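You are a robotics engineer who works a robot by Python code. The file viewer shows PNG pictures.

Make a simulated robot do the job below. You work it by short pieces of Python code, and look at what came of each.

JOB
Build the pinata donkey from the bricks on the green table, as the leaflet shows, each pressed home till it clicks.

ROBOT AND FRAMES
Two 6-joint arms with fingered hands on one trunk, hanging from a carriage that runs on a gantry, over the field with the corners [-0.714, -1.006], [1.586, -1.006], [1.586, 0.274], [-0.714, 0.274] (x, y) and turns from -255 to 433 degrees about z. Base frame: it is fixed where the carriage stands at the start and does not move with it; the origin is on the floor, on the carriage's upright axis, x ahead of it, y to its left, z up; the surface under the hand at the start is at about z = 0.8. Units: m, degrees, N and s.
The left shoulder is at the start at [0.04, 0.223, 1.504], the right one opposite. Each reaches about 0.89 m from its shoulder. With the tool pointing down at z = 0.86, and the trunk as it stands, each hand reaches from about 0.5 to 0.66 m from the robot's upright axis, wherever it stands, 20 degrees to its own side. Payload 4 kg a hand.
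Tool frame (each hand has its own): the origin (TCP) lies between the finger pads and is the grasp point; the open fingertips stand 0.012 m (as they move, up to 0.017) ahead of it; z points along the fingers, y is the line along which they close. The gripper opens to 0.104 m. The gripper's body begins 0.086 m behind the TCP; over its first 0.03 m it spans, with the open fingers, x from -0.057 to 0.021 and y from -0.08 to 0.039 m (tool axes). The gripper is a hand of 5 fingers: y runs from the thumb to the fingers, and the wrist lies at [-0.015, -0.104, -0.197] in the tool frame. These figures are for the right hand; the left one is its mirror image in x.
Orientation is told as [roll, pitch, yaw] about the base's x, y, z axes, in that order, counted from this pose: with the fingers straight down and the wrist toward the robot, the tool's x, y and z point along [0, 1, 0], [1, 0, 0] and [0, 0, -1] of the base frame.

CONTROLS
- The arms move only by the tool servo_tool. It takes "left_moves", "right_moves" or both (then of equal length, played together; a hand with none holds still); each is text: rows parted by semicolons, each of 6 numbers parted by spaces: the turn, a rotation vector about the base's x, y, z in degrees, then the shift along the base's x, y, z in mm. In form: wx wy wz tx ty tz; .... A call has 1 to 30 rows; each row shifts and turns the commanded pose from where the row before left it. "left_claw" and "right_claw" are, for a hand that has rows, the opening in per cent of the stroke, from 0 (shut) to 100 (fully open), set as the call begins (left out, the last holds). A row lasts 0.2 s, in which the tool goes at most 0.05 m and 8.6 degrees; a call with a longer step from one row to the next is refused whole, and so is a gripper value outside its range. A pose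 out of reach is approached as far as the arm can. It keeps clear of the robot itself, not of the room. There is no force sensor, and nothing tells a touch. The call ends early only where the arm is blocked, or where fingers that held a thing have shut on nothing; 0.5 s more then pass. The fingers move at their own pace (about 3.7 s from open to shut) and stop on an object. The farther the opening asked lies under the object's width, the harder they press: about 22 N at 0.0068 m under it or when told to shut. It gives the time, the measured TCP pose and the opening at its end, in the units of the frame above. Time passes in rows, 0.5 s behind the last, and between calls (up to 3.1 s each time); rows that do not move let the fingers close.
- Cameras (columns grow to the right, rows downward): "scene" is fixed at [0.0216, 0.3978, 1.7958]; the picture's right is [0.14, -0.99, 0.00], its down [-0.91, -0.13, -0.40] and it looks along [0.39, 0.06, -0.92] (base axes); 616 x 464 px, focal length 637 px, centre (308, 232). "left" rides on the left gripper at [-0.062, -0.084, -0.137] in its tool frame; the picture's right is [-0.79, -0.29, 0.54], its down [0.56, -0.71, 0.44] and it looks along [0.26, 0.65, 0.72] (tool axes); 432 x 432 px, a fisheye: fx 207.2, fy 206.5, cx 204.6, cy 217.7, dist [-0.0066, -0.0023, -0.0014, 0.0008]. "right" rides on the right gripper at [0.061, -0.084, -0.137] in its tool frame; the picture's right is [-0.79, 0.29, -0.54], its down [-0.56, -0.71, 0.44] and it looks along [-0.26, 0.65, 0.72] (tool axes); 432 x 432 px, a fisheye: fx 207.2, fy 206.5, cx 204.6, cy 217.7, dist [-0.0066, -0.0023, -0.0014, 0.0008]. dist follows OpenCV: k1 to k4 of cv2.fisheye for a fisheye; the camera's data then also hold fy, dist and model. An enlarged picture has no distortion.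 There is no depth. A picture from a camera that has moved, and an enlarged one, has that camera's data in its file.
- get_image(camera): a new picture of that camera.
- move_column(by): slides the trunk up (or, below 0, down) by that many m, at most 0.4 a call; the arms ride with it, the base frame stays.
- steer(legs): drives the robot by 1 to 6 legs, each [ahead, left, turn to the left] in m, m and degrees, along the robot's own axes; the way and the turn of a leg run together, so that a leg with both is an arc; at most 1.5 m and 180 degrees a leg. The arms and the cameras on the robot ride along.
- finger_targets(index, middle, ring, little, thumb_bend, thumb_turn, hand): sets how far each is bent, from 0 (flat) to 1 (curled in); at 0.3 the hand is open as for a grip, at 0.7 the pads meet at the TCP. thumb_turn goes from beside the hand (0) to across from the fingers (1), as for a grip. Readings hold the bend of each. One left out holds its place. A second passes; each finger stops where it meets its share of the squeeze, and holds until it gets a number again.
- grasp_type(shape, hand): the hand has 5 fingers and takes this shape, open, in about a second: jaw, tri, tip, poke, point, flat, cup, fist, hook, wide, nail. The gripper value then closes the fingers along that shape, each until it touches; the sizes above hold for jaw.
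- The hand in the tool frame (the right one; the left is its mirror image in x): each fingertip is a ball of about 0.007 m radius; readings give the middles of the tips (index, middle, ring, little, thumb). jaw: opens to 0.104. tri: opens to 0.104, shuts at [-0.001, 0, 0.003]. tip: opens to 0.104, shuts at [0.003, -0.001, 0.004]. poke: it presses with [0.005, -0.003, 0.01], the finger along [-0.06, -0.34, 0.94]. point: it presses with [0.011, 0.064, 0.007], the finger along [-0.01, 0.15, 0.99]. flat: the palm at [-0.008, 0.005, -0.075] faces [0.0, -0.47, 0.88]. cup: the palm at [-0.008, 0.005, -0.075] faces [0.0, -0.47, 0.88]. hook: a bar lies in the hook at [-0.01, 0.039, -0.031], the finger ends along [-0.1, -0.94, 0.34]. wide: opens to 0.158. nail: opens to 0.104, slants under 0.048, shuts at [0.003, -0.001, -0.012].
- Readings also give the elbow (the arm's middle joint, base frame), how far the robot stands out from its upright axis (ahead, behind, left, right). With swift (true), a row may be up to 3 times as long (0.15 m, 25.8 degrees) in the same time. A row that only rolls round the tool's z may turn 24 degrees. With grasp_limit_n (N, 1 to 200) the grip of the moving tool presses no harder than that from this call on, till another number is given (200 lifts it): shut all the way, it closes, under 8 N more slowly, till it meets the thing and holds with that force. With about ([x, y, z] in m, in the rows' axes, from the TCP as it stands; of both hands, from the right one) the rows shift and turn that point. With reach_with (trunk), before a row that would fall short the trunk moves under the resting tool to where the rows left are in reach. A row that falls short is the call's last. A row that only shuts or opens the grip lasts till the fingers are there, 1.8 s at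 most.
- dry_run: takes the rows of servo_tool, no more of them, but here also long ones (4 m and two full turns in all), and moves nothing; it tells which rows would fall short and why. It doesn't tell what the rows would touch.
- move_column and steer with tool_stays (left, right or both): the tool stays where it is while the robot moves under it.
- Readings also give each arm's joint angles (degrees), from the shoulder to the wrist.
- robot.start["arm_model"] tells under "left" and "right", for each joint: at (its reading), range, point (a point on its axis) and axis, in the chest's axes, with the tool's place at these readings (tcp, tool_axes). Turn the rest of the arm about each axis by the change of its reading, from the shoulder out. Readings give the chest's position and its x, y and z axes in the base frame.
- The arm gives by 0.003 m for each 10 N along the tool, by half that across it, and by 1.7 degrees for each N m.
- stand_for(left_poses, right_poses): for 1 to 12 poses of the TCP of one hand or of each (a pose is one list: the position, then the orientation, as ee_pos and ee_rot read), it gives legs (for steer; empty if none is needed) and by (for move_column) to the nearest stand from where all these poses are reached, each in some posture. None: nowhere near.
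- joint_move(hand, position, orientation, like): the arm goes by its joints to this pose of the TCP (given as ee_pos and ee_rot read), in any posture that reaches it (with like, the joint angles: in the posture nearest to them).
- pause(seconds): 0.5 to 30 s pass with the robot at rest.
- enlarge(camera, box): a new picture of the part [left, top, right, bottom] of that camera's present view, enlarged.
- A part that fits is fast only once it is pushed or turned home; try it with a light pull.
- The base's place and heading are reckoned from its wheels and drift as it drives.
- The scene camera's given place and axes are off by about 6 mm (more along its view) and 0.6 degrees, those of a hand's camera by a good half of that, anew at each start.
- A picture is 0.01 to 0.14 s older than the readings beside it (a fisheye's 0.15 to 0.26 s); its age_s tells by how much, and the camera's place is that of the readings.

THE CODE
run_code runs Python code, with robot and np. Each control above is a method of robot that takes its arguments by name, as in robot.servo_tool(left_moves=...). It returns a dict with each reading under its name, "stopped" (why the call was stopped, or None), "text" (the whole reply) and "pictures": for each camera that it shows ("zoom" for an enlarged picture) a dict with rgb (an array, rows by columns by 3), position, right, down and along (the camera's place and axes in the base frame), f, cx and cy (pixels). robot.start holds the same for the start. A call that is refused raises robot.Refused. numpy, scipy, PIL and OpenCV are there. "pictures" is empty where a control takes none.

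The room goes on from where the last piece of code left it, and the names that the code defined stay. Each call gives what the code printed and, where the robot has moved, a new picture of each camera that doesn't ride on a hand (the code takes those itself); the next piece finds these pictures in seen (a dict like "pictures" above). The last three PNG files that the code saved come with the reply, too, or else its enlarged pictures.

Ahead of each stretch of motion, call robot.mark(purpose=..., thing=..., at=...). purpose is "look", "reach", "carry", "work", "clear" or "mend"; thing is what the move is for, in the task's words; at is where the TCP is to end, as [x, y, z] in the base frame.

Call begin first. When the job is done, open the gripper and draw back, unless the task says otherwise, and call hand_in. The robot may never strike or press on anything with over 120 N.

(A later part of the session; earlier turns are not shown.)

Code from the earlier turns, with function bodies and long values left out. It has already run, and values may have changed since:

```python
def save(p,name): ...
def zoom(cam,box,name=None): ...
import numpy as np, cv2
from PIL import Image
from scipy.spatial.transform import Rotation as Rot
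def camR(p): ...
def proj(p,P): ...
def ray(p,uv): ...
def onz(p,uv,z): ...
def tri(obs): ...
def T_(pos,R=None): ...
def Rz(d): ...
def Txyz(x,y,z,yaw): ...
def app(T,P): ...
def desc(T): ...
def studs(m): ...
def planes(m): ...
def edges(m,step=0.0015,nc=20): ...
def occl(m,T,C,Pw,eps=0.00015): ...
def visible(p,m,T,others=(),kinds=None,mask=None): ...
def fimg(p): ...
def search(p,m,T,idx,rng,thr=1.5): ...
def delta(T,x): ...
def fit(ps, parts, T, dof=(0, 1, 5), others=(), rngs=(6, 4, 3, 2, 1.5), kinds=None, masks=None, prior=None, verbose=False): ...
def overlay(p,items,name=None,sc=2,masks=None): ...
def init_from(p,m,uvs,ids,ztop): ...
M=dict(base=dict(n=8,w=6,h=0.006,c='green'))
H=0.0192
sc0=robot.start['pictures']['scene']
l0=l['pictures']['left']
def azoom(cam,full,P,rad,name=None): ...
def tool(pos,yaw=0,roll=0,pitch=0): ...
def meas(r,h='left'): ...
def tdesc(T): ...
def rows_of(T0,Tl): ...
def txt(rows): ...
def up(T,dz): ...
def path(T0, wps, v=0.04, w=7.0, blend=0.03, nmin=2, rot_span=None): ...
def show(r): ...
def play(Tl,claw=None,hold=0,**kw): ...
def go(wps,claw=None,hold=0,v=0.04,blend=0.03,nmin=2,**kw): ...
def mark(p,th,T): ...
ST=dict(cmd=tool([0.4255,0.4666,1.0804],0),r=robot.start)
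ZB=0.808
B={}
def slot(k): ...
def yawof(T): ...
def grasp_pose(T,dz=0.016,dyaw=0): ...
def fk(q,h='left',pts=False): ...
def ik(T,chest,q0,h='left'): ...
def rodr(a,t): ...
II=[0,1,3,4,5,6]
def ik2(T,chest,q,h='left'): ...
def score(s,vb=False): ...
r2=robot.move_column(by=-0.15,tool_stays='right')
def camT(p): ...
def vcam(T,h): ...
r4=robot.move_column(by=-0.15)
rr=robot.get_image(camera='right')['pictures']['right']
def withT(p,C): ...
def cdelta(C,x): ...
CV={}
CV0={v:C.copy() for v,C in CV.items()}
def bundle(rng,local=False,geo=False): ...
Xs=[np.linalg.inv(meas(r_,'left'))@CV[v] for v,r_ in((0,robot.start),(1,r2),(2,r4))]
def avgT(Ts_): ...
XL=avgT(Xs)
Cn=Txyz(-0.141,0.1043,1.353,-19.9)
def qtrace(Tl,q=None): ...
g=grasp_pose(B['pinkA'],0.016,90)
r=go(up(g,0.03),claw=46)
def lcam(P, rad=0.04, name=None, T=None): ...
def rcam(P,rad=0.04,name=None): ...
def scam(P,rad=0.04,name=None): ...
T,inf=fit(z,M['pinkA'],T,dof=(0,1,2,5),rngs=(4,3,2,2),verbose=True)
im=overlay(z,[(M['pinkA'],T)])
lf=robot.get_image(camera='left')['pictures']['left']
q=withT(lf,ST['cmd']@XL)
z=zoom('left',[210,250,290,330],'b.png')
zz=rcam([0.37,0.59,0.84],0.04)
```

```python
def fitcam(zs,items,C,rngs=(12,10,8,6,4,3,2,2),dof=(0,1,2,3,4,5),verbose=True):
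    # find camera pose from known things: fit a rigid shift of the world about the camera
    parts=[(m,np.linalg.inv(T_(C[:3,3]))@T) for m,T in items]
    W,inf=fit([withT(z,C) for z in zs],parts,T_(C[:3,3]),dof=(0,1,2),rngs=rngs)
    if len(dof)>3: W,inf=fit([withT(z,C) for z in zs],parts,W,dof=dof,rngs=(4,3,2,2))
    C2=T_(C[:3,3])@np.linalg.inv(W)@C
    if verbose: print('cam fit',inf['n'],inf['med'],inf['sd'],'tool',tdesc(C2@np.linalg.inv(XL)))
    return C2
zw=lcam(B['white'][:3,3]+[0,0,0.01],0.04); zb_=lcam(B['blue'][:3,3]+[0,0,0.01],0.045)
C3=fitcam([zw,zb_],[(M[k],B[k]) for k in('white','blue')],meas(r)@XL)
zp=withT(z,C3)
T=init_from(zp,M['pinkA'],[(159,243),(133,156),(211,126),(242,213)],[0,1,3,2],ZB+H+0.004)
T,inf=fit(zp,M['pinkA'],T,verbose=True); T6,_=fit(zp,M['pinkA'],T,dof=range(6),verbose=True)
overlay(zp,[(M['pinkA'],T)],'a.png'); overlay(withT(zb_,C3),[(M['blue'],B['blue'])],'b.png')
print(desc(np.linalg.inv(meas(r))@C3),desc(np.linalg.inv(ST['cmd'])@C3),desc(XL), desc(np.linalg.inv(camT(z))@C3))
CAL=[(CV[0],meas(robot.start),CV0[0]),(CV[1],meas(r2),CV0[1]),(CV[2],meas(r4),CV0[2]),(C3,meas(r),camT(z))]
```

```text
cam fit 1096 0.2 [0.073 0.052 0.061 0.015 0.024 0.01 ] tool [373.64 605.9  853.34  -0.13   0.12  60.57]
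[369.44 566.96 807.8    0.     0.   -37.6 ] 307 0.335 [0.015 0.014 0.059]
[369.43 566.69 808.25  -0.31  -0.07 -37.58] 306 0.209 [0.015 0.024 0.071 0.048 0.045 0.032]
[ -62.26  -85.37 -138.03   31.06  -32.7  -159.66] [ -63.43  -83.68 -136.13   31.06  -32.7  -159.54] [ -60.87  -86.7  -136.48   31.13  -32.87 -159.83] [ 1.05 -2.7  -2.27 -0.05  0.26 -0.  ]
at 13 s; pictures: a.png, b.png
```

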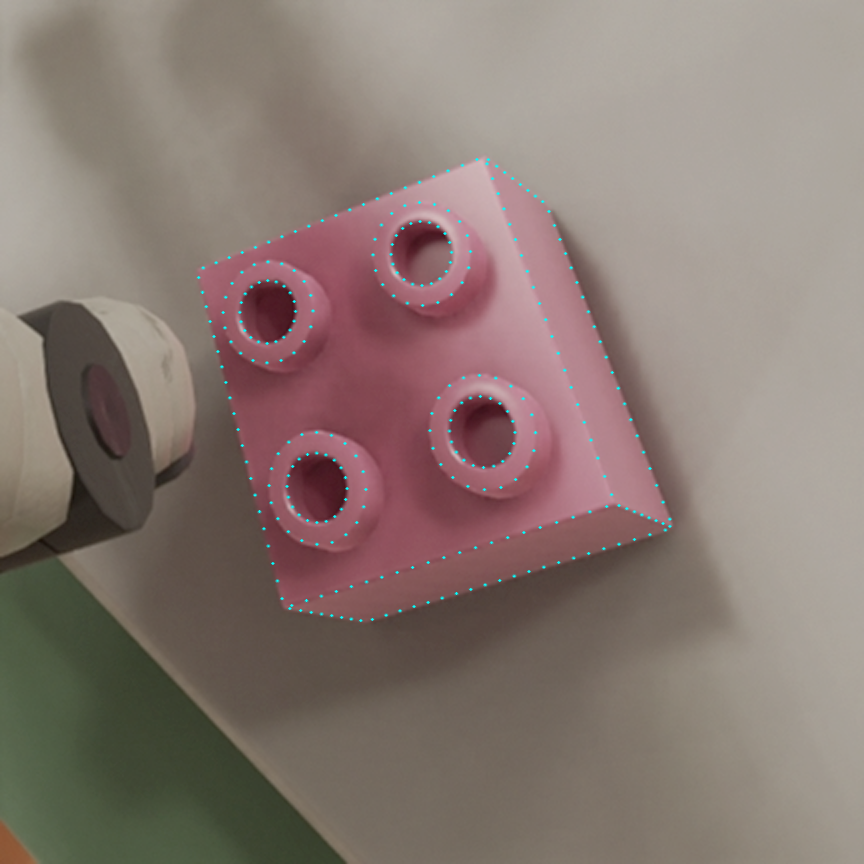

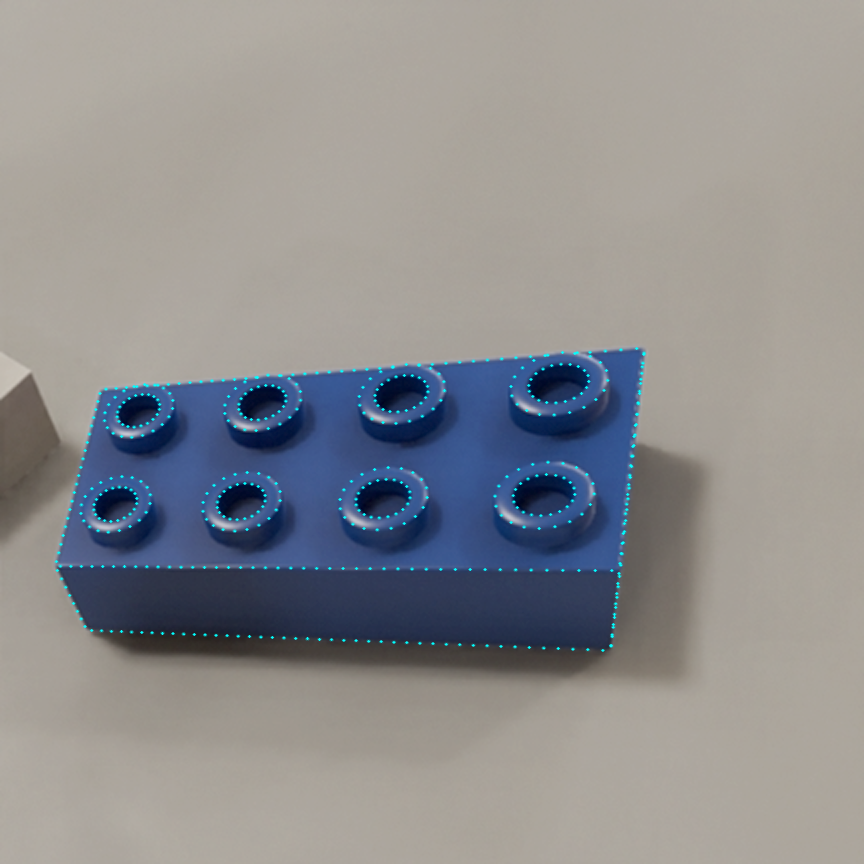

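```python
B['pinkA']=Txyz(0.3694,0.5668,ZB,-37.6)
XL=avgT([np.linalg.inv(t)@c for c,t,_ in CAL]); print(desc(XL))
def rebase(C):
    # book the commanded position as the one that the hand camera shows
    T=ST['cmd'].copy(); T[:3,3]=C[:3,3]-(C@np.linalg.inv(XL))[:3,:3]@XL[:3,3]; print('rebase by',((T[:3,3]-ST['cmd'][:3,3])*1000).round(2)); ST['cmd']=T
rebase(C3)
g=grasp_pose(B['pinkA'],0.018)
mark('reach','first pink 2x2 brick (leg)',g)
r=go([up(g,0.028),g],v=0.02,blend=0.008)
def tipdraw(im,z,r,T,sc=2):
    for t in np.array(r['left_fingertips'])[[0,1,4]]:
        Pw=app(T,t); u=proj(z,Pw)[0]*sc; d=Pw-z['position']; a=np.cross(d,[0,0,1.]); a/=np.linalg.norm(a); b=np.cross(d,a); b/=np.linalg.norm(b)
        pts=proj(z,[Pw+0.007*(a*np.cos(s)+b*np.sin(s)) for s in np.linspace(0,6.28,40)])*sc
        cv2.polylines(im,[pts.astype(np.int32)],True,(255,255,0),1)
    return im
z=lcam(B['pinkA'][:3,3]+[0,0,0.015],0.04)
T,inf=fit(z,M['pinkA'],B['pinkA'],rngs=(14,12,10,8,6,4,3,2),verbose=True)
T,inf=fit(z,M['pinkA'],T,dof=(0,1,2,5),rngs=(4,3,2,2),verbose=True)
Image.fromarray(tipdraw(overlay(z,[(M['pinkA'],T)]),z,r,ST['cmd'])).save('a.png')
if np.linalg.norm(T[:3,3]-B['pinkA'][:3,3])<0.002:
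    r=play([],claw=0,hold=1)
    z=lcam(B['pinkA'][:3,3]+[0,0,0.015],0.035)
    T,inf=fit(z,M['pinkA'],T,rngs=(14,12,10,8,6,4,3,2),verbose=True)
    T,inf=fit(z,M['pinkA'],T,dof=range(6),rngs=(6,4,3,2,2),verbose=True)
    Image.fromarray(tipdraw(overlay(z,[(M['pinkA'],T)]),z,r,ST['cmd'])).save('b.png')
```

```text
[ -61.22  -86.36 -136.87   31.11  -32.82 -159.79]
rebase by [ 3.74  1.01 -0.97]
t 14.4 stop None cmd [369.4 566.8 826.    0.    0.   52.4] meas [366.  566.2 826.9   0.2  -0.2  52.4] w 0.0484
   tips [[-7.8, 30.9, 3.3], [9.4, 32.0, 4.4], [0.0, -31.8, 3.2]] bend [0.52, 0.51, 0.95, 0.96, 0.51, 1.0] chest z 1.3514
[369.78 567.5  808.     0.     0.   -33.23] 157 0.299 [0.034 0.045 0.16 ]
[369.77 567.51 807.67   0.     0.   -33.79] 156 0.313 [0.038 0.202 0.293 0.145]
t 17.6 stop None cmd [369.4 566.8 826.    0.    0.   52.4] meas [366.  566.6 826.   -0.   -0.2  52.4] w 0.0145
   tips [[-7.5, 22.3, 3.7], [9.8, -2.0, 1.7], [-0.3, -18.3, 2.0]] bend [0.58, 0.73, 1.0, 1.0, 0.61, 1.0] chest z 1.3514
[370.12 566.89 807.67   0.     0.   -26.69] 205 0.36 [0.03  0.033 0.126]
[370.07 568.6  805.75   0.13   0.63 -26.07] 199 0.351 [0.074 0.177 0.218 0.195 0.204 0.153]
at 18 s; pictures: scene, a.png, b.png
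```

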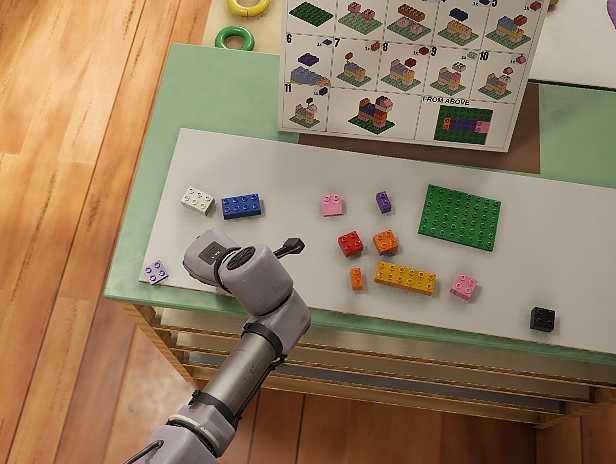

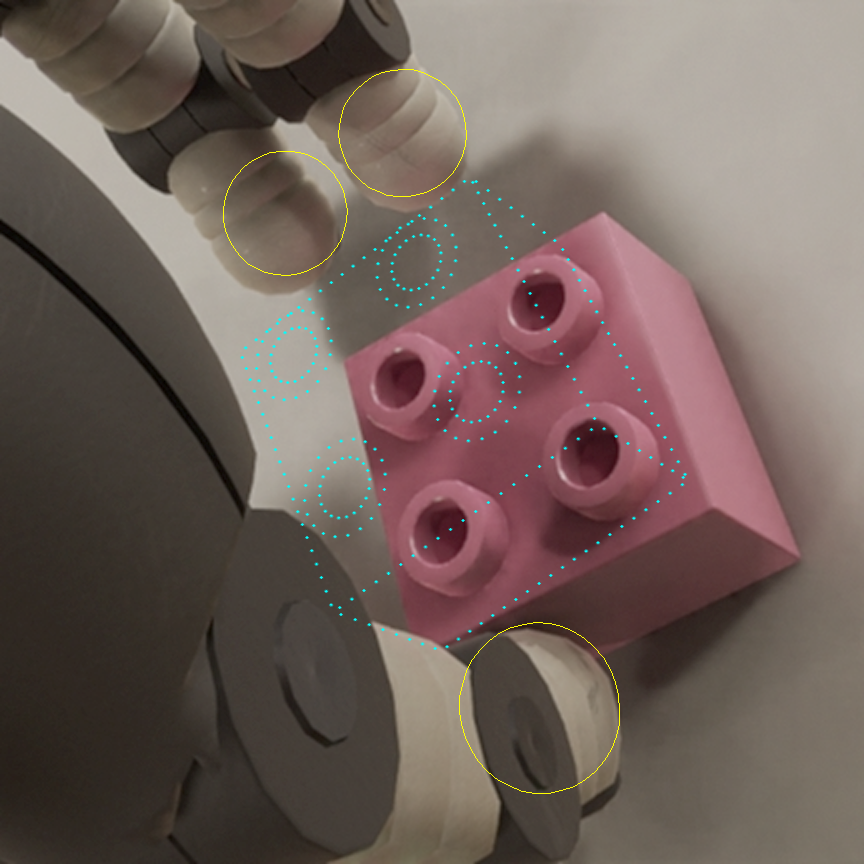

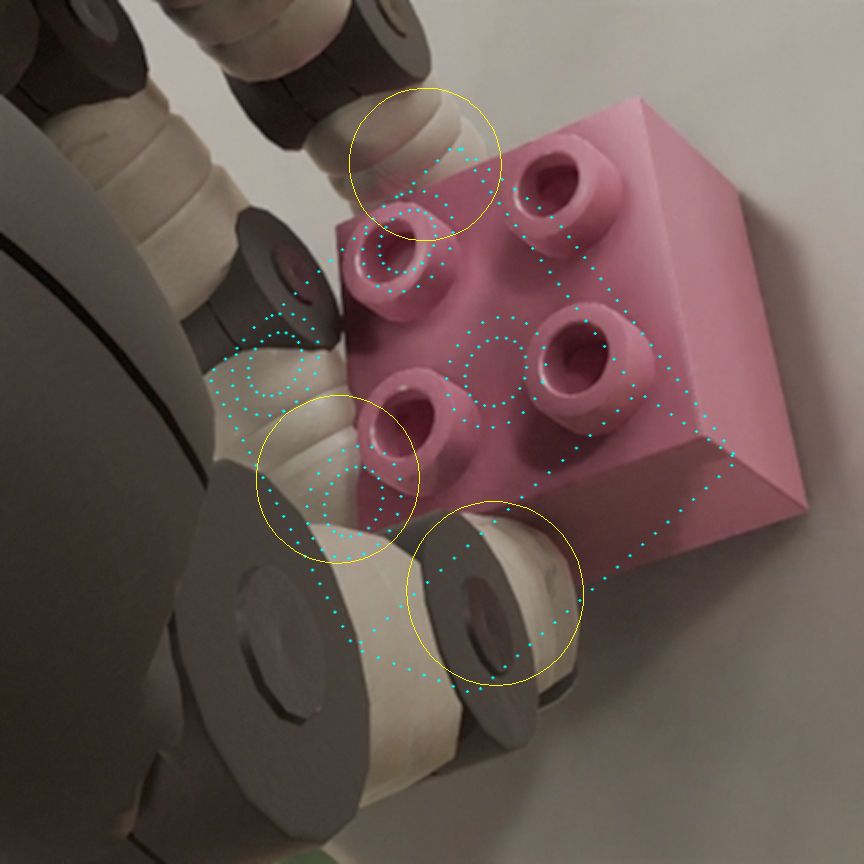

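```python
zw=lcam(B['white'][:3,3]+[0,0,0.01],0.04); zb_=lcam(B['blue'][:3,3]+[0,0,0.01],0.045)
C4=fitcam([zw,zb_],[(M[k],B[k]) for k in('white','blue')],meas(r)@XL)
zp=withT(z,C4)
T=init_from(zp,M['pinkA'],np.array([(403,430),(386,250),(546,185),(574,358)])/2,[0,1,3,2],ZB+H+0.0042)
T,inf=fit(zp,M['pinkA'],T,verbose=True); T6,_=fit(zp,M['pinkA'],T,dof=range(6),verbose=True)
overlay(zp,[(M['pinkA'],T6)],'a.png'); overlay(withT(zb_,C4),[(M['blue'],B['blue'])],'b.png')
lf=robot.get_image(camera='left')['pictures']['left']; q=withT(lf,C4)
overlay(q,[(M[k],B[k]) for k in('white','blue','pinkA','plate')],'c.png',sc=2);
print(desc(np.linalg.inv(meas(r))@C4))
```

```text
cam fit 1104 0.233 [0.079 0.046 0.081 0.015 0.025 0.014] tool [368.07 567.54 826.84   0.08  -0.16  52.56]
[377.01 562.05 808.     0.     0.   -51.09] 259 0.429 [0.025 0.026 0.108]
[376.24 561.2  808.41  -2.31   0.11 -49.91] 285 0.181 [0.015 0.033 0.044 0.037 0.041 0.032]
[ -62.71  -84.09 -137.68   31.04  -32.88 -159.91]
at 18 s; pictures: a.png, b.png, c.png
```

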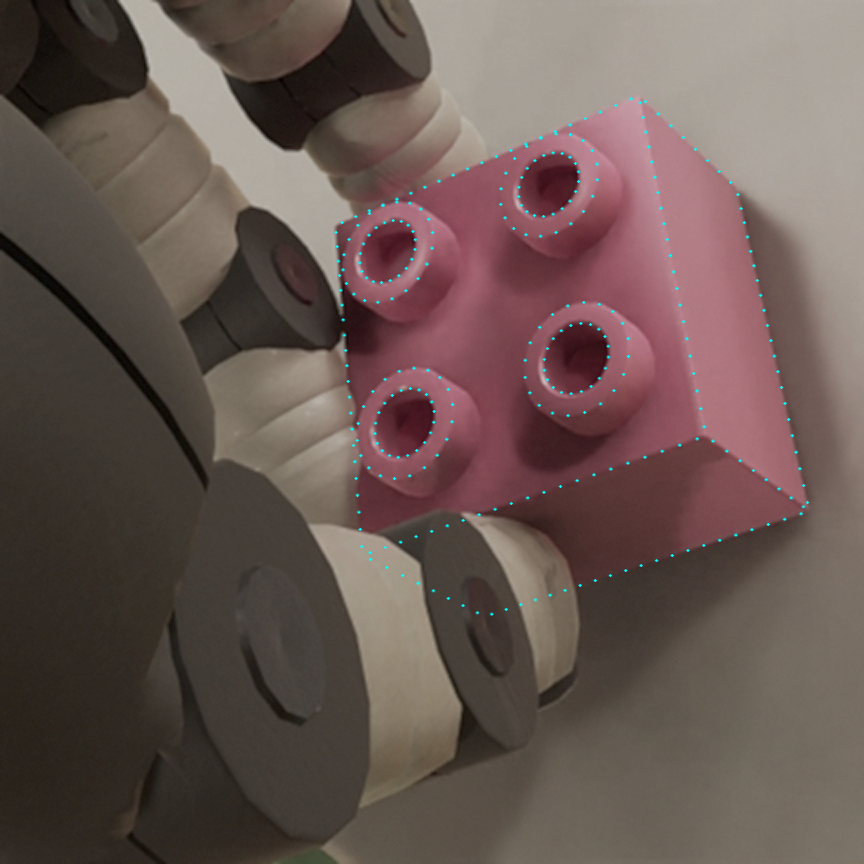

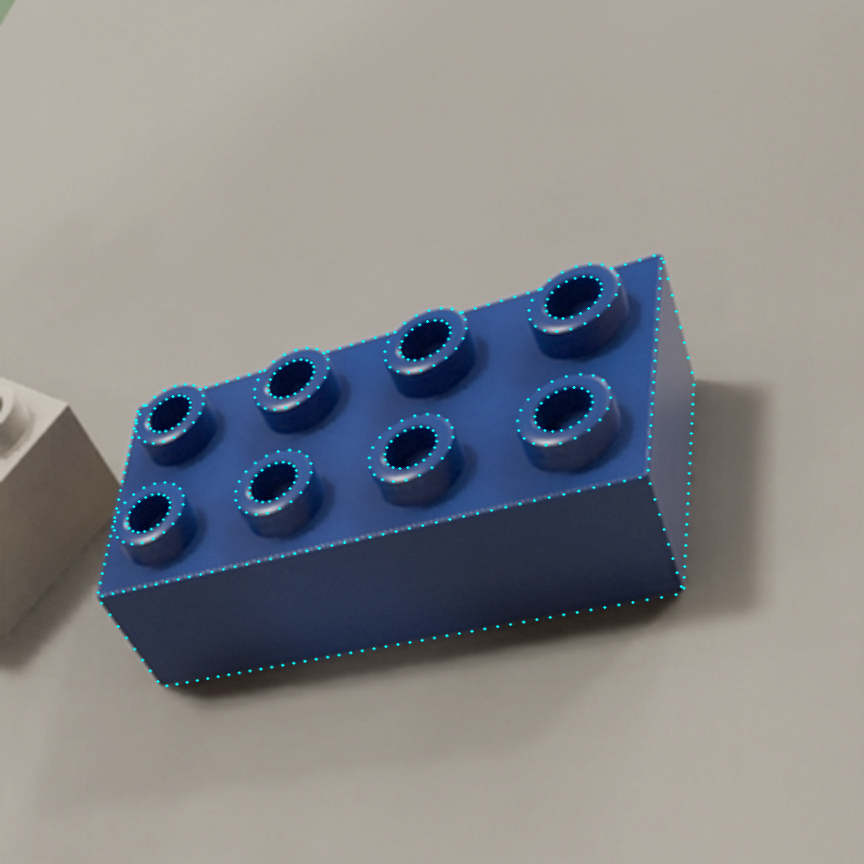

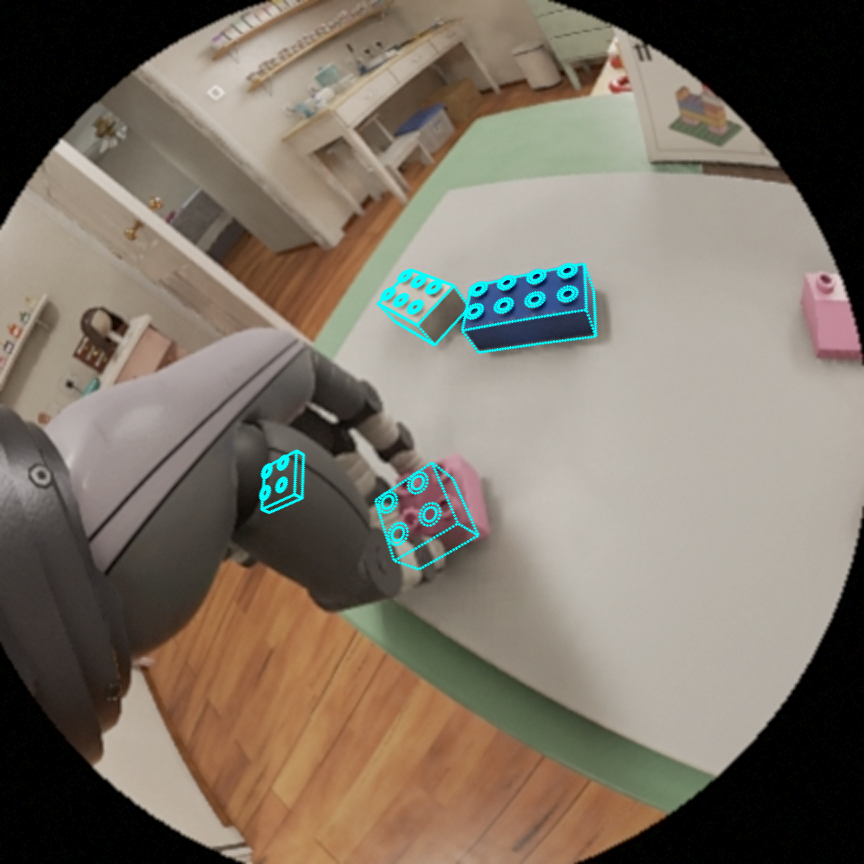

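```python
CAL.append((C4,meas(r),z['given']))
def calib():
    global XL,WO
    Rm=avgT([np.linalg.inv(t)@c for c,t,_ in CAL])[:3,:3]
    A_=[];b_=[]
    for c,t,gv in CAL:
        Rt=c[:3,:3]@Rm.T; A_.append(np.c_[Rt,np.eye(3)]/0.7); b_.append((c[:3,3]-t[:3,3])/0.7)
    A_.append(np.c_[np.eye(3),np.zeros((3,3))]/2.5); b_.append(np.array([-0.062,-0.084,-0.137])/2.5)
    A_.append(np.c_[np.zeros((3,3)),np.eye(3)]/2.); b_.append(np.zeros(3))
    A_=np.vstack(A_);b_=np.concatenate(b_); x=np.linalg.lstsq(A_,b_,rcond=None)[0]
    XL=T_(x[:3],Rm); WO=x[3:]; print('mount',desc(XL),'world off',WO*1000,'rms',np.std((A_@x-b_)[:-6])*700)
calib()
def coarse(p,m,T,span=0.02,step=0.001,yaws=np.arange(-15,16,3),others=()):
    im=fimg(p); s=max(1.5,0.5*step*np.linalg.norm(proj(p,T[:3,3]+[0.001,0,0])-proj(p,T[:3,3]))/0.001)
    gx=cv2.Sobel(im,cv2.CV_32F,1,0)/8; gy=cv2.Sobel(im,cv2.CV_32F,0,1)/8
    xx=(gx*gx).sum(2);yy=(gy*gy).sum(2);xy=(gx*gy).sum(2); nr=xx+yy+6
    a=cv2.GaussianBlur((xx-yy)/nr,(0,0),s); b=cv2.GaussianBlur(2*xy/nr,(0,0),s)
    P,Tn,K=edges(m); best=(-9,None); Hh,W=a.shape
    gr=np.arange(-span,span+1e-9,step); D=np.array([(x,y,0) for x in gr for y in gr])
    for yw in yaws:
        T2=delta(T,[0,0,0,0,0,yw]); idx=visible(p,m,T2,others); idx=idx[::max(1,len(idx)//200)]; Pw=app(T2,P[idx])
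        t=proj(p,Pw+1e-5*Tn[idx]@T2[:3,:3].T)-proj(p,Pw); an=np.arctan2(t[:,0],-t[:,1])
        uv=proj(p,(Pw[None]+D[:,None]).reshape(-1,3)).reshape(len(D),-1,2).astype(int); ok=(uv[...,0]>=0)&(uv[...,0]<W)&(uv[...,1]>=0)&(uv[...,1]<Hh)
        u=uv[...,0].clip(0,W-1);v=uv[...,1].clip(0,Hh-1)
        sc=((a[v,u]*np.cos(2*an)+b[v,u]*np.sin(2*an))*ok).mean(1); j=sc.argmax()
        if sc[j]>best[0]: T3=T2.copy(); T3[:3,3]+=D[j]; best=(sc[j],T3)
    return best[1],best[0]
def quality(p,m,T,others=()):
    idx=visible(p,m,T,others); o=search(p,m,T,idx,3)
    r=((proj(p,app(T,edges(m)[0][o['idx']]))-o['uv'])*o['n']).sum(1); return round(float((abs(r)<1).sum()/len(idx)),2)
def find(k,T0=None,span=0.015,dof=(0,1,2,5),name='a.png',rad=None,others=(),yaws=np.arange(-15,16,3)):
    T0=B[k] if T0 is None else T0; m=M[k]
    z=lcam(T0[:3,3]+[0,0,0.012],rad or 0.028+0.004*m['n'])
    T,sc=coarse(z,m,T0,span,others=others,yaws=yaws); T,inf=fit(z,m,T,dof=(0,1,2,5),rngs=(8,6,4,3),others=others); T,inf=fit(z,m,T,dof=dof,rngs=(6,4,3,2,1.5),others=others)
    qq=quality(z,m,T,others); print(k,desc(T),'shift',((T[:3,3]-T0[:3,3])*1000).round(1),'q',qq,'med',inf['med'],'sd',inf['sd'])
    if name: Image.fromarray(overlay(z,[(m,T)]+list(others))).save(name)
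    ST['z']=z; return T,qq
rebase(C4)
B['pinkA']=Txyz(0.3763,0.5613,ZB,-50)
mark('mend','first pink 2x2 brick (leg)',grasp_pose(B['pinkA'],0.018))
r=play([],claw=50,hold=1)
T,qq=find('pinkA')
```

```text
mount [ -62.71  -86.76 -137.01   31.1   -32.84 -159.81] world off [0.7104 1.6894 0.0282] rms 0.5566125230454589
rebase by [-2.17  1.95  0.7 ]
t 19.5 stop None cmd [367.23 568.75 826.7    0.     0.    52.4 ] meas [366.  566.7 825.6   0.1  -0.2  52.4] w 0.0534
   tips [[-9.0, 34.7, 4.9], [10.0, 33.0, 4.3], [-0.1, -34.2, 3.0]] bend [0.49, 0.5, 0.95, 0.96, 0.5, 1.0] chest z 1.3514
pinkA [377.48 560.61 808.22   0.     0.   -48.06] shift [ 1.2 -0.7  0.2] q 0.88 med 0.172 sd [0.007 0.027 0.039 0.024]
at 20 s; pictures: scene, a.png
```

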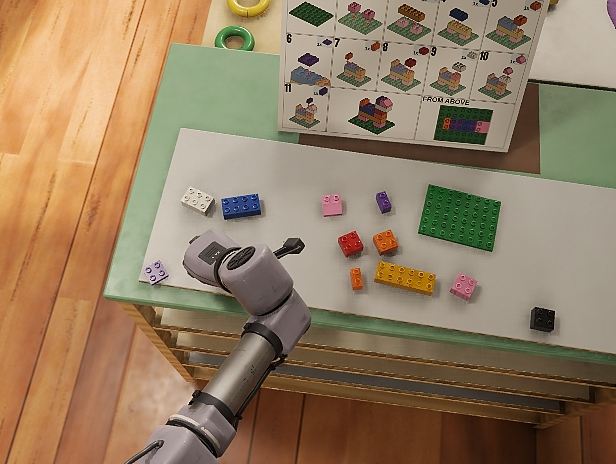

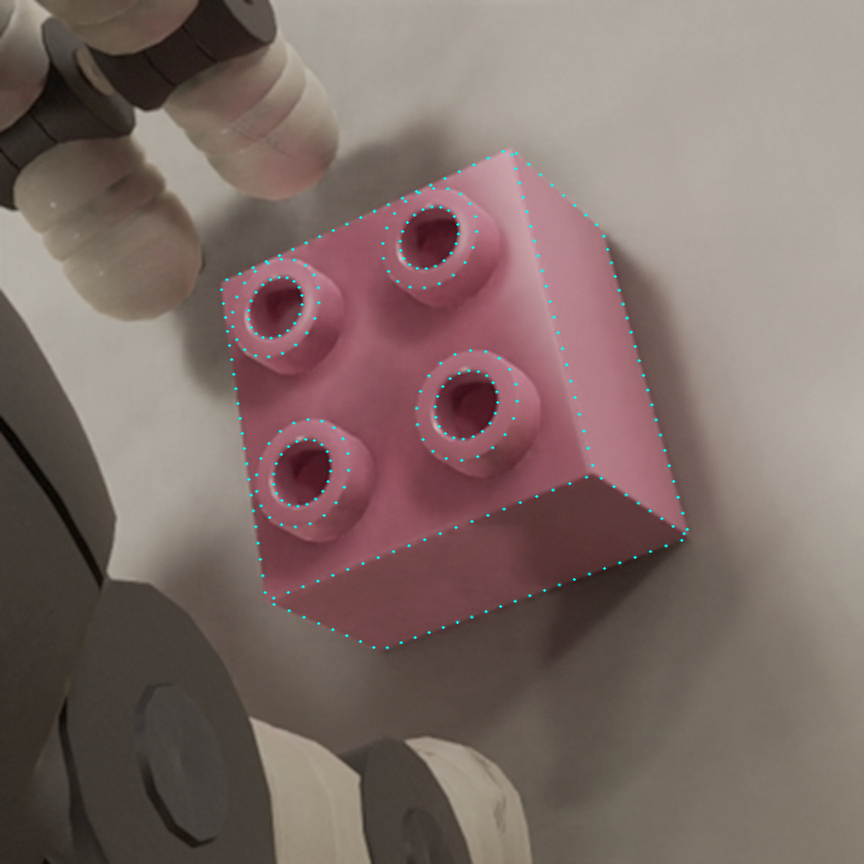

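```python
B['pinkA']=T.copy()
g=grasp_pose(T,0.018)@T_([-0.0005,0,0])
mark('mend','first pink 2x2 brick (leg)',g)
r=go(g,v=0.01,nmin=3)
T,qq=find('pinkA')
if qq>0.6 and np.linalg.norm(T[:3,3]-B['pinkA'][:3,3])<0.0025:
    r=play([],claw=0,hold=1)
    T,qq=find('pinkA',T,span=0.005,dof=range(6),name='b.png')
    HB=np.linalg.inv(ST['cmd'])@T; print('in hand',desc(HB))
```

```text
t 20.7 stop None cmd [377.82 560.24 826.22   0.     0.    41.94] meas [377.7 558.2 824.8  -0.1   0.2  41.9] w 0.053
   tips [[-9.4, 32.6, 4.6], [10.0, 33.0, 4.3], [-0.1, -34.2, 3.0]] bend [0.5, 0.5, 0.95, 0.96, 0.5, 1.0] chest z 1.3514
pinkA [377.58 560.69 807.92   0.     0.   -47.96] shift [ 0.1  0.1 -0.3] q 0.83 med 0.201 sd [0.01  0.037 0.05  0.031]
t 22.6 stop None cmd [377.82 560.24 826.22   0.     0.    41.94] meas [377.6 558.  824.7   0.    0.1  41.9] w 0.0238
   tips [[-6.3, 18.0, 3.6], [9.6, 19.1, 3.5], [1.8, -22.4, 2.9]] bend [0.61, 0.61, 0.99, 1.0, 0.59, 1.0] chest z 1.3514
pinkA [375.11 559.94 808.32  -0.53   0.72 -49.21] shift [-2.5 -0.8  0.4] q 0.7 med 0.222 sd [0.03  0.057 0.072 0.05  0.065 0.043]
in hand [   1.59   -2.22   17.9   179.47   -0.72 -178.85]
at 23 s; pictures: scene, a.png, b.png
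```

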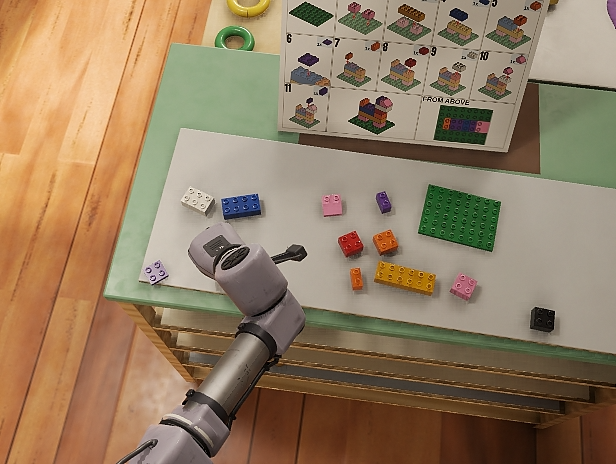

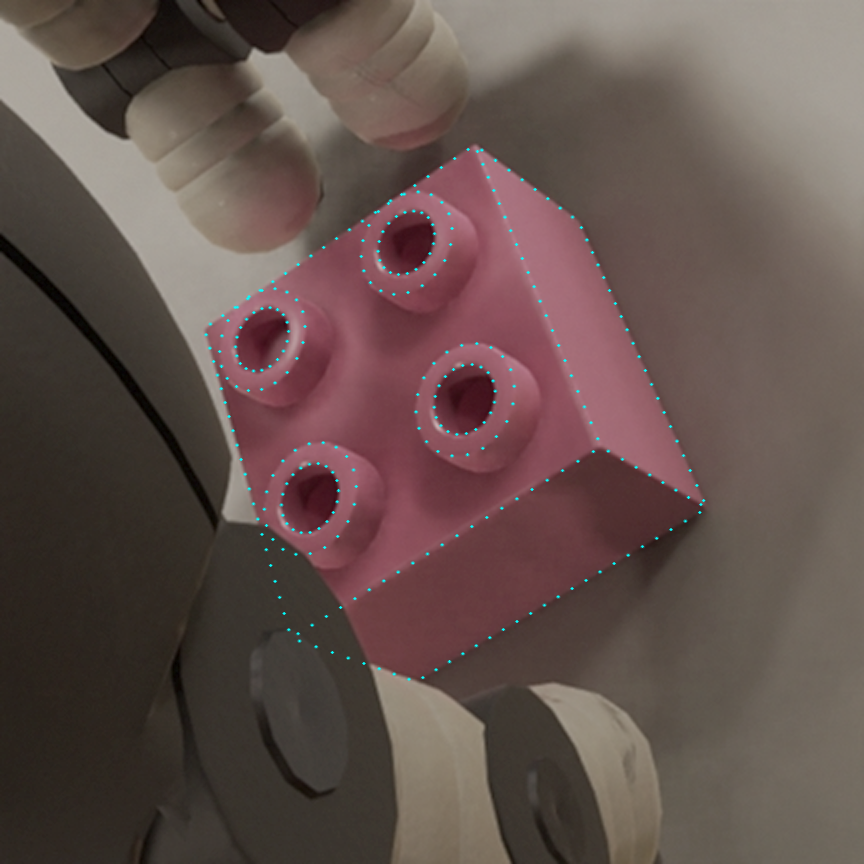

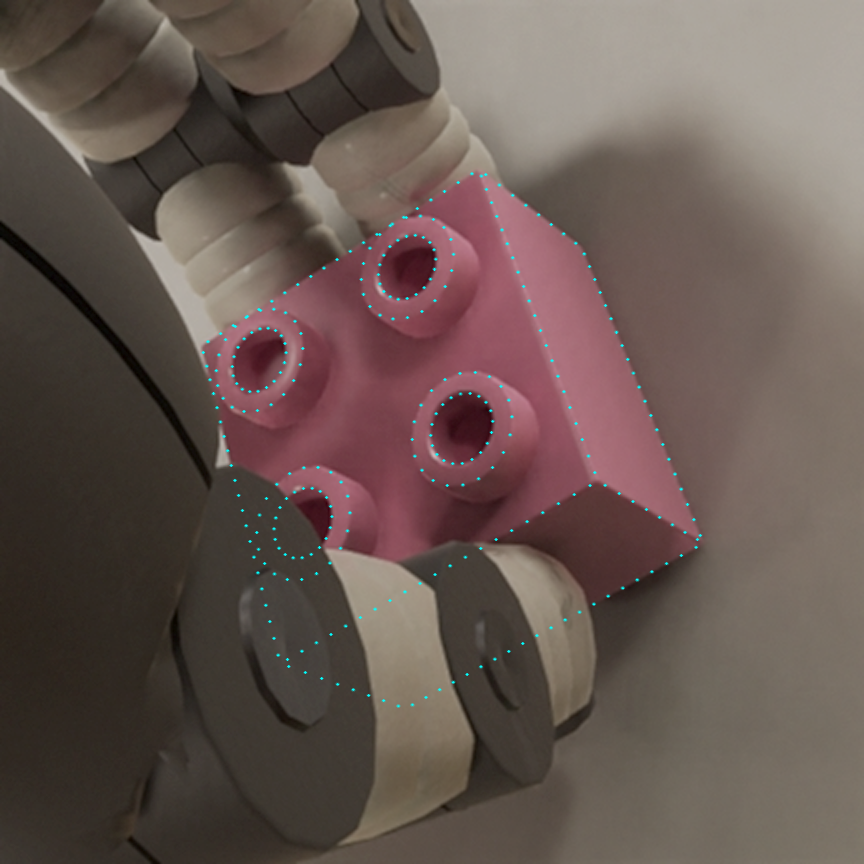

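```python
def satmask(p,m):
    if m['c']=='white': return None
    if '_m' not in p:
        hsv=cv2.cvtColor(cv2.GaussianBlur(np.asarray(p['rgb']).astype(np.uint8),(0,0),1),cv2.COLOR_RGB2HSV).astype(int)
        h,s=hsv[...,0],hsv[...,1]; skin=(h>=5)&(h<=30)
        mk=np.where(skin,s>125,s>45)&(hsv[...,2]>12)
        p['_m']=cv2.dilate(cv2.morphologyEx(mk.astype(np.uint8),cv2.MORPH_OPEN,np.ones((3,3))),np.ones((9,9)))>0
    return p['_m']
BUILT=[]
def parts(): return [(M['base'],np.eye(4))]+[(M[k],slot(k)) for k in BUILT]
def world(Tb): return [(m,Tb@T) for m,T in parts()]
def survey(k,name='a.png',right='b.png',held=True):
    # baseplate (with what is built) and the held brick, both in the left camera
    global HB
    Th=ST['cmd']@HB if held else B['base']@slot(k); m=M[k]
    z1=lcam(Th[:3,3]+[0,0,0.008],0.028+0.004*m['n'])
    z2=lcam(B['base'][:3,3]+[0,0,0.015],0.075)
    Tb,_=fit([z2],parts(),B['base'],dof=(0,1,2),rngs=(8,6,4),others=[(m,Th)],masks=satmask)
    Tb,ib=fit([z1,z2],parts(),Tb,dof=range(6),rngs=(4,3,2,1.5),others=[(m,Th)],masks=satmask)
    if not held: Th=Tb@slot(k)
    Th,_=fit(z1,m,Th,dof=(0,1,2),rngs=(12,8,6,4),masks=satmask,others=world(Tb)[1:])
    Th,ih=fit(z1,m,Th,dof=range(6),rngs=(8,6,4,3,2,1.5),masks=satmask,others=world(Tb)[1:])
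    if held: HB=np.linalg.inv(ST['cmd'])@Th
    E=np.linalg.inv(Tb@slot(k))@Th
    print('L base',desc(Tb),ib['med'],'| hand',desc(HB),ih['med'],ih['n'],'\nL error in slot frame',desc(E))
    overlay(z1,world(Tb)+[(m,Th)],name,masks=satmask)
    ST.update(Tb=Tb,Th=Th,z1=z1,z2=z2,E=E)
    if right:
        Th2=B['base']@slot(k)@E
        z3=rcam((Th2[:3,3]+B['base'][:3,3])/2+[0,0,0.012],0.06)
        Tb2,ib=fit(z3,parts(),B['base'],dof=(0,1,2,5),rngs=(4,3,2,1.5),others=[(m,Th2)],masks=satmask)
        z3=withT(z3,Tb@np.linalg.inv(Tb2)@camT(z3))
        Th3,ih=fit([z1,z3],m,Th,dof=range(6),rngs=(3,2,1.5),masks=satmask,others=world(Tb)[1:])
        print('R base',desc(Tb2),ib['med'],'\nL+R error',desc(np.linalg.inv(Tb@slot(k))@Th3),ih['med'])
        c=proj(z3,Th[:3,3]+[0,0,0.008])[0].astype(int).clip(100,332)
        a=overlay(z3,world(Tb)+[(m,Th)],sc=4,masks=satmask)[4*c[1]-400:4*c[1]+400,4*c[0]-400:4*c[0]+400]
        b=overlay(z3,[],sc=4)[4*c[1]-400:4*c[1]+400,4*c[0]-400:4*c[0]+400]
        Image.fromarray(np.hstack([a,b])).save(right); ST.update(z3=z3,Tb2=Tb2,Th3=Th3)
    return E
k='pinkA'
goal=B['base']@slot(k)@np.linalg.inv(HB)
mark('carry','first pink 2x2 brick (leg)',goal)
a=up(ST['cmd'],0.055); b=up(goal,0.05)
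r=go([a,b,up(goal,0.011)],v=0.045)
E=survey(k)
overlay(ST['z2'],world(ST['Tb'])+[(M[k],ST['Th'])],'c.png',masks=satmask);
```

```text
t 25.7 stop None cmd [522.91 219.77 843.14  -0.73  -0.51  -7.  ] meas [519.8 217.1 842.3  -0.9  -0.7  -7.1] w 0.023
   tips [[-6.8, 19.6, 3.4], [9.6, 19.1, 3.5], [1.8, -22.4, 2.9]] bend [0.61, 0.61, 1.0, 1.0, 0.58, 1.0] chest z 1.3514
L base [517.11 190.9  807.69  -0.19   0.05 -98.16] 0.217 | hand [   1.47   -2.47   17.92  179.02   -0.81 -178.99] 0.236 257 
L error in slot frame [ 1.39 -0.75 11.26 -0.26  0.04  0.15]
R base [516.24 189.45 809.19   0.     0.   -98.14] 0.268 
L+R error [ 1.36 -0.67 11.14 -0.24 -0.04  0.13] 0.298
at 26 s; pictures: scene, a.png, b.png, c.png
```

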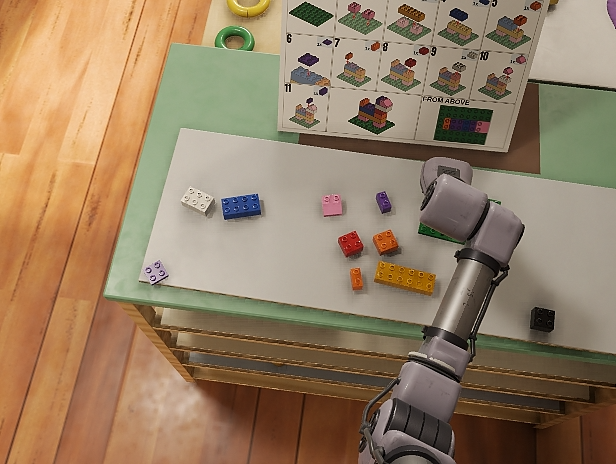

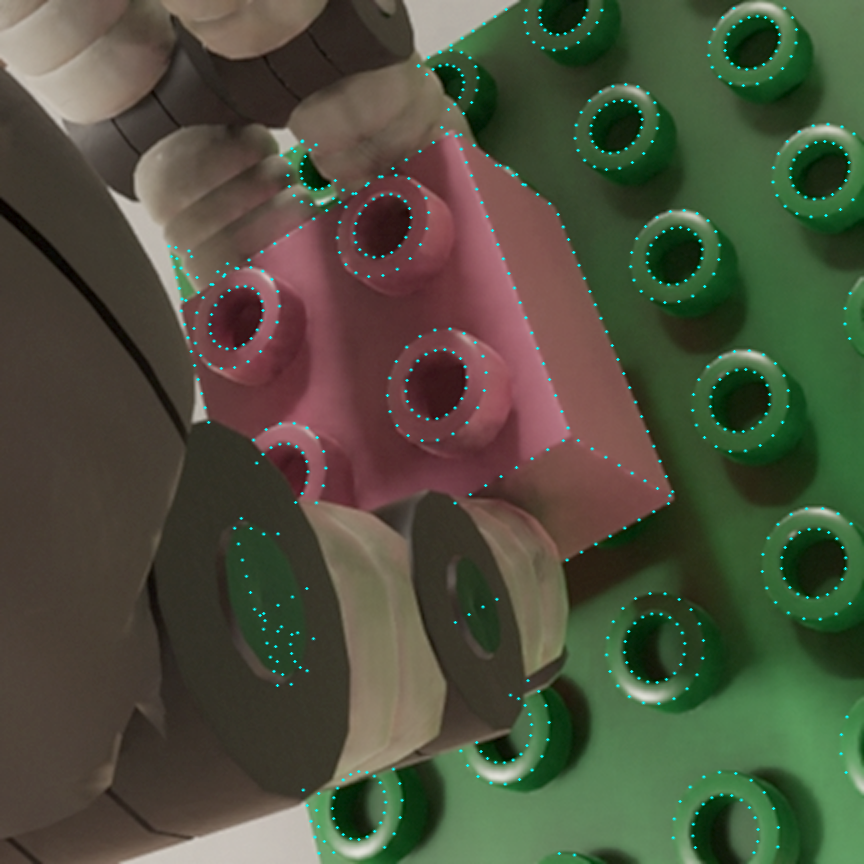

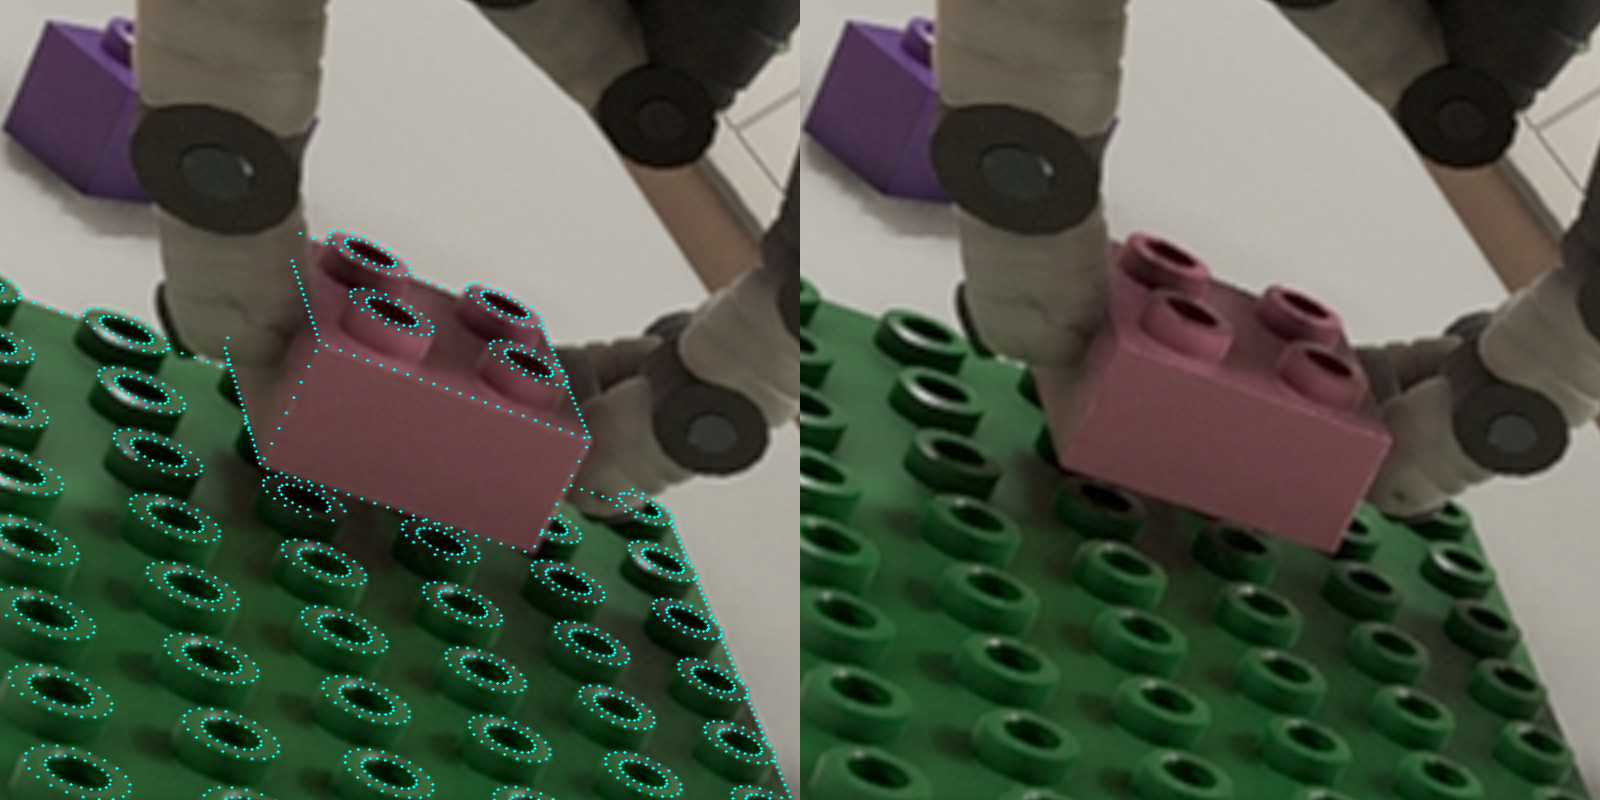

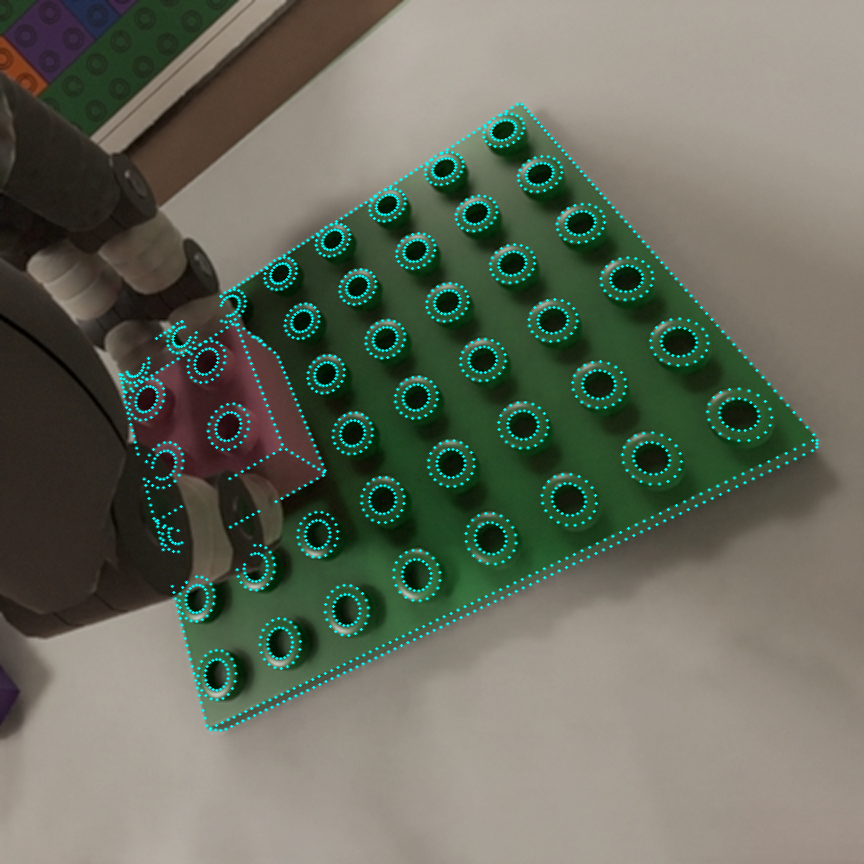

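```python
CV['r']=B['base']@np.linalg.inv(ST['Tb2'])@CV['r']
def aim(k): return ST['Tb']@slot(k)@np.linalg.inv(HB)
goal=aim(k)
mark('work','press the first pink leg home',goal)
r=play([up(goal,d) for d in(0.008,0.006,0.004,0.002,0.0)])
E=survey(k)
```

```text
t 27.0 stop None cmd [523.73 221.08 831.89  -0.78  -0.77  -7.15] meas [521.2 219.1 835.4  -0.9  -0.9  -6.9] w 0.0233
   tips [[-6.3, 17.6, 3.6], [10.0, 19.3, 2.9], [0.0, -22.3, 3.5]] bend [0.61, 0.61, 1.0, 1.0, 0.58, 1.0] chest z 1.3515
L base [516.9  191.1  804.8   -0.06   0.08 -98.26] 0.228 | hand [   1.59   -2.64   17.61  178.93   -1.01 -178.93] 0.264 252 
L error in slot frame [ 0.04  0.02  3.18 -0.23  0.17  0.03]
R base [516.23 190.27 807.62   0.     0.   -98.04] 0.258 
L+R error [ 0.04  0.06  3.16 -0.17  0.13 -0.02] 0.313
at 27 s; pictures: scene, a.png, b.png
```

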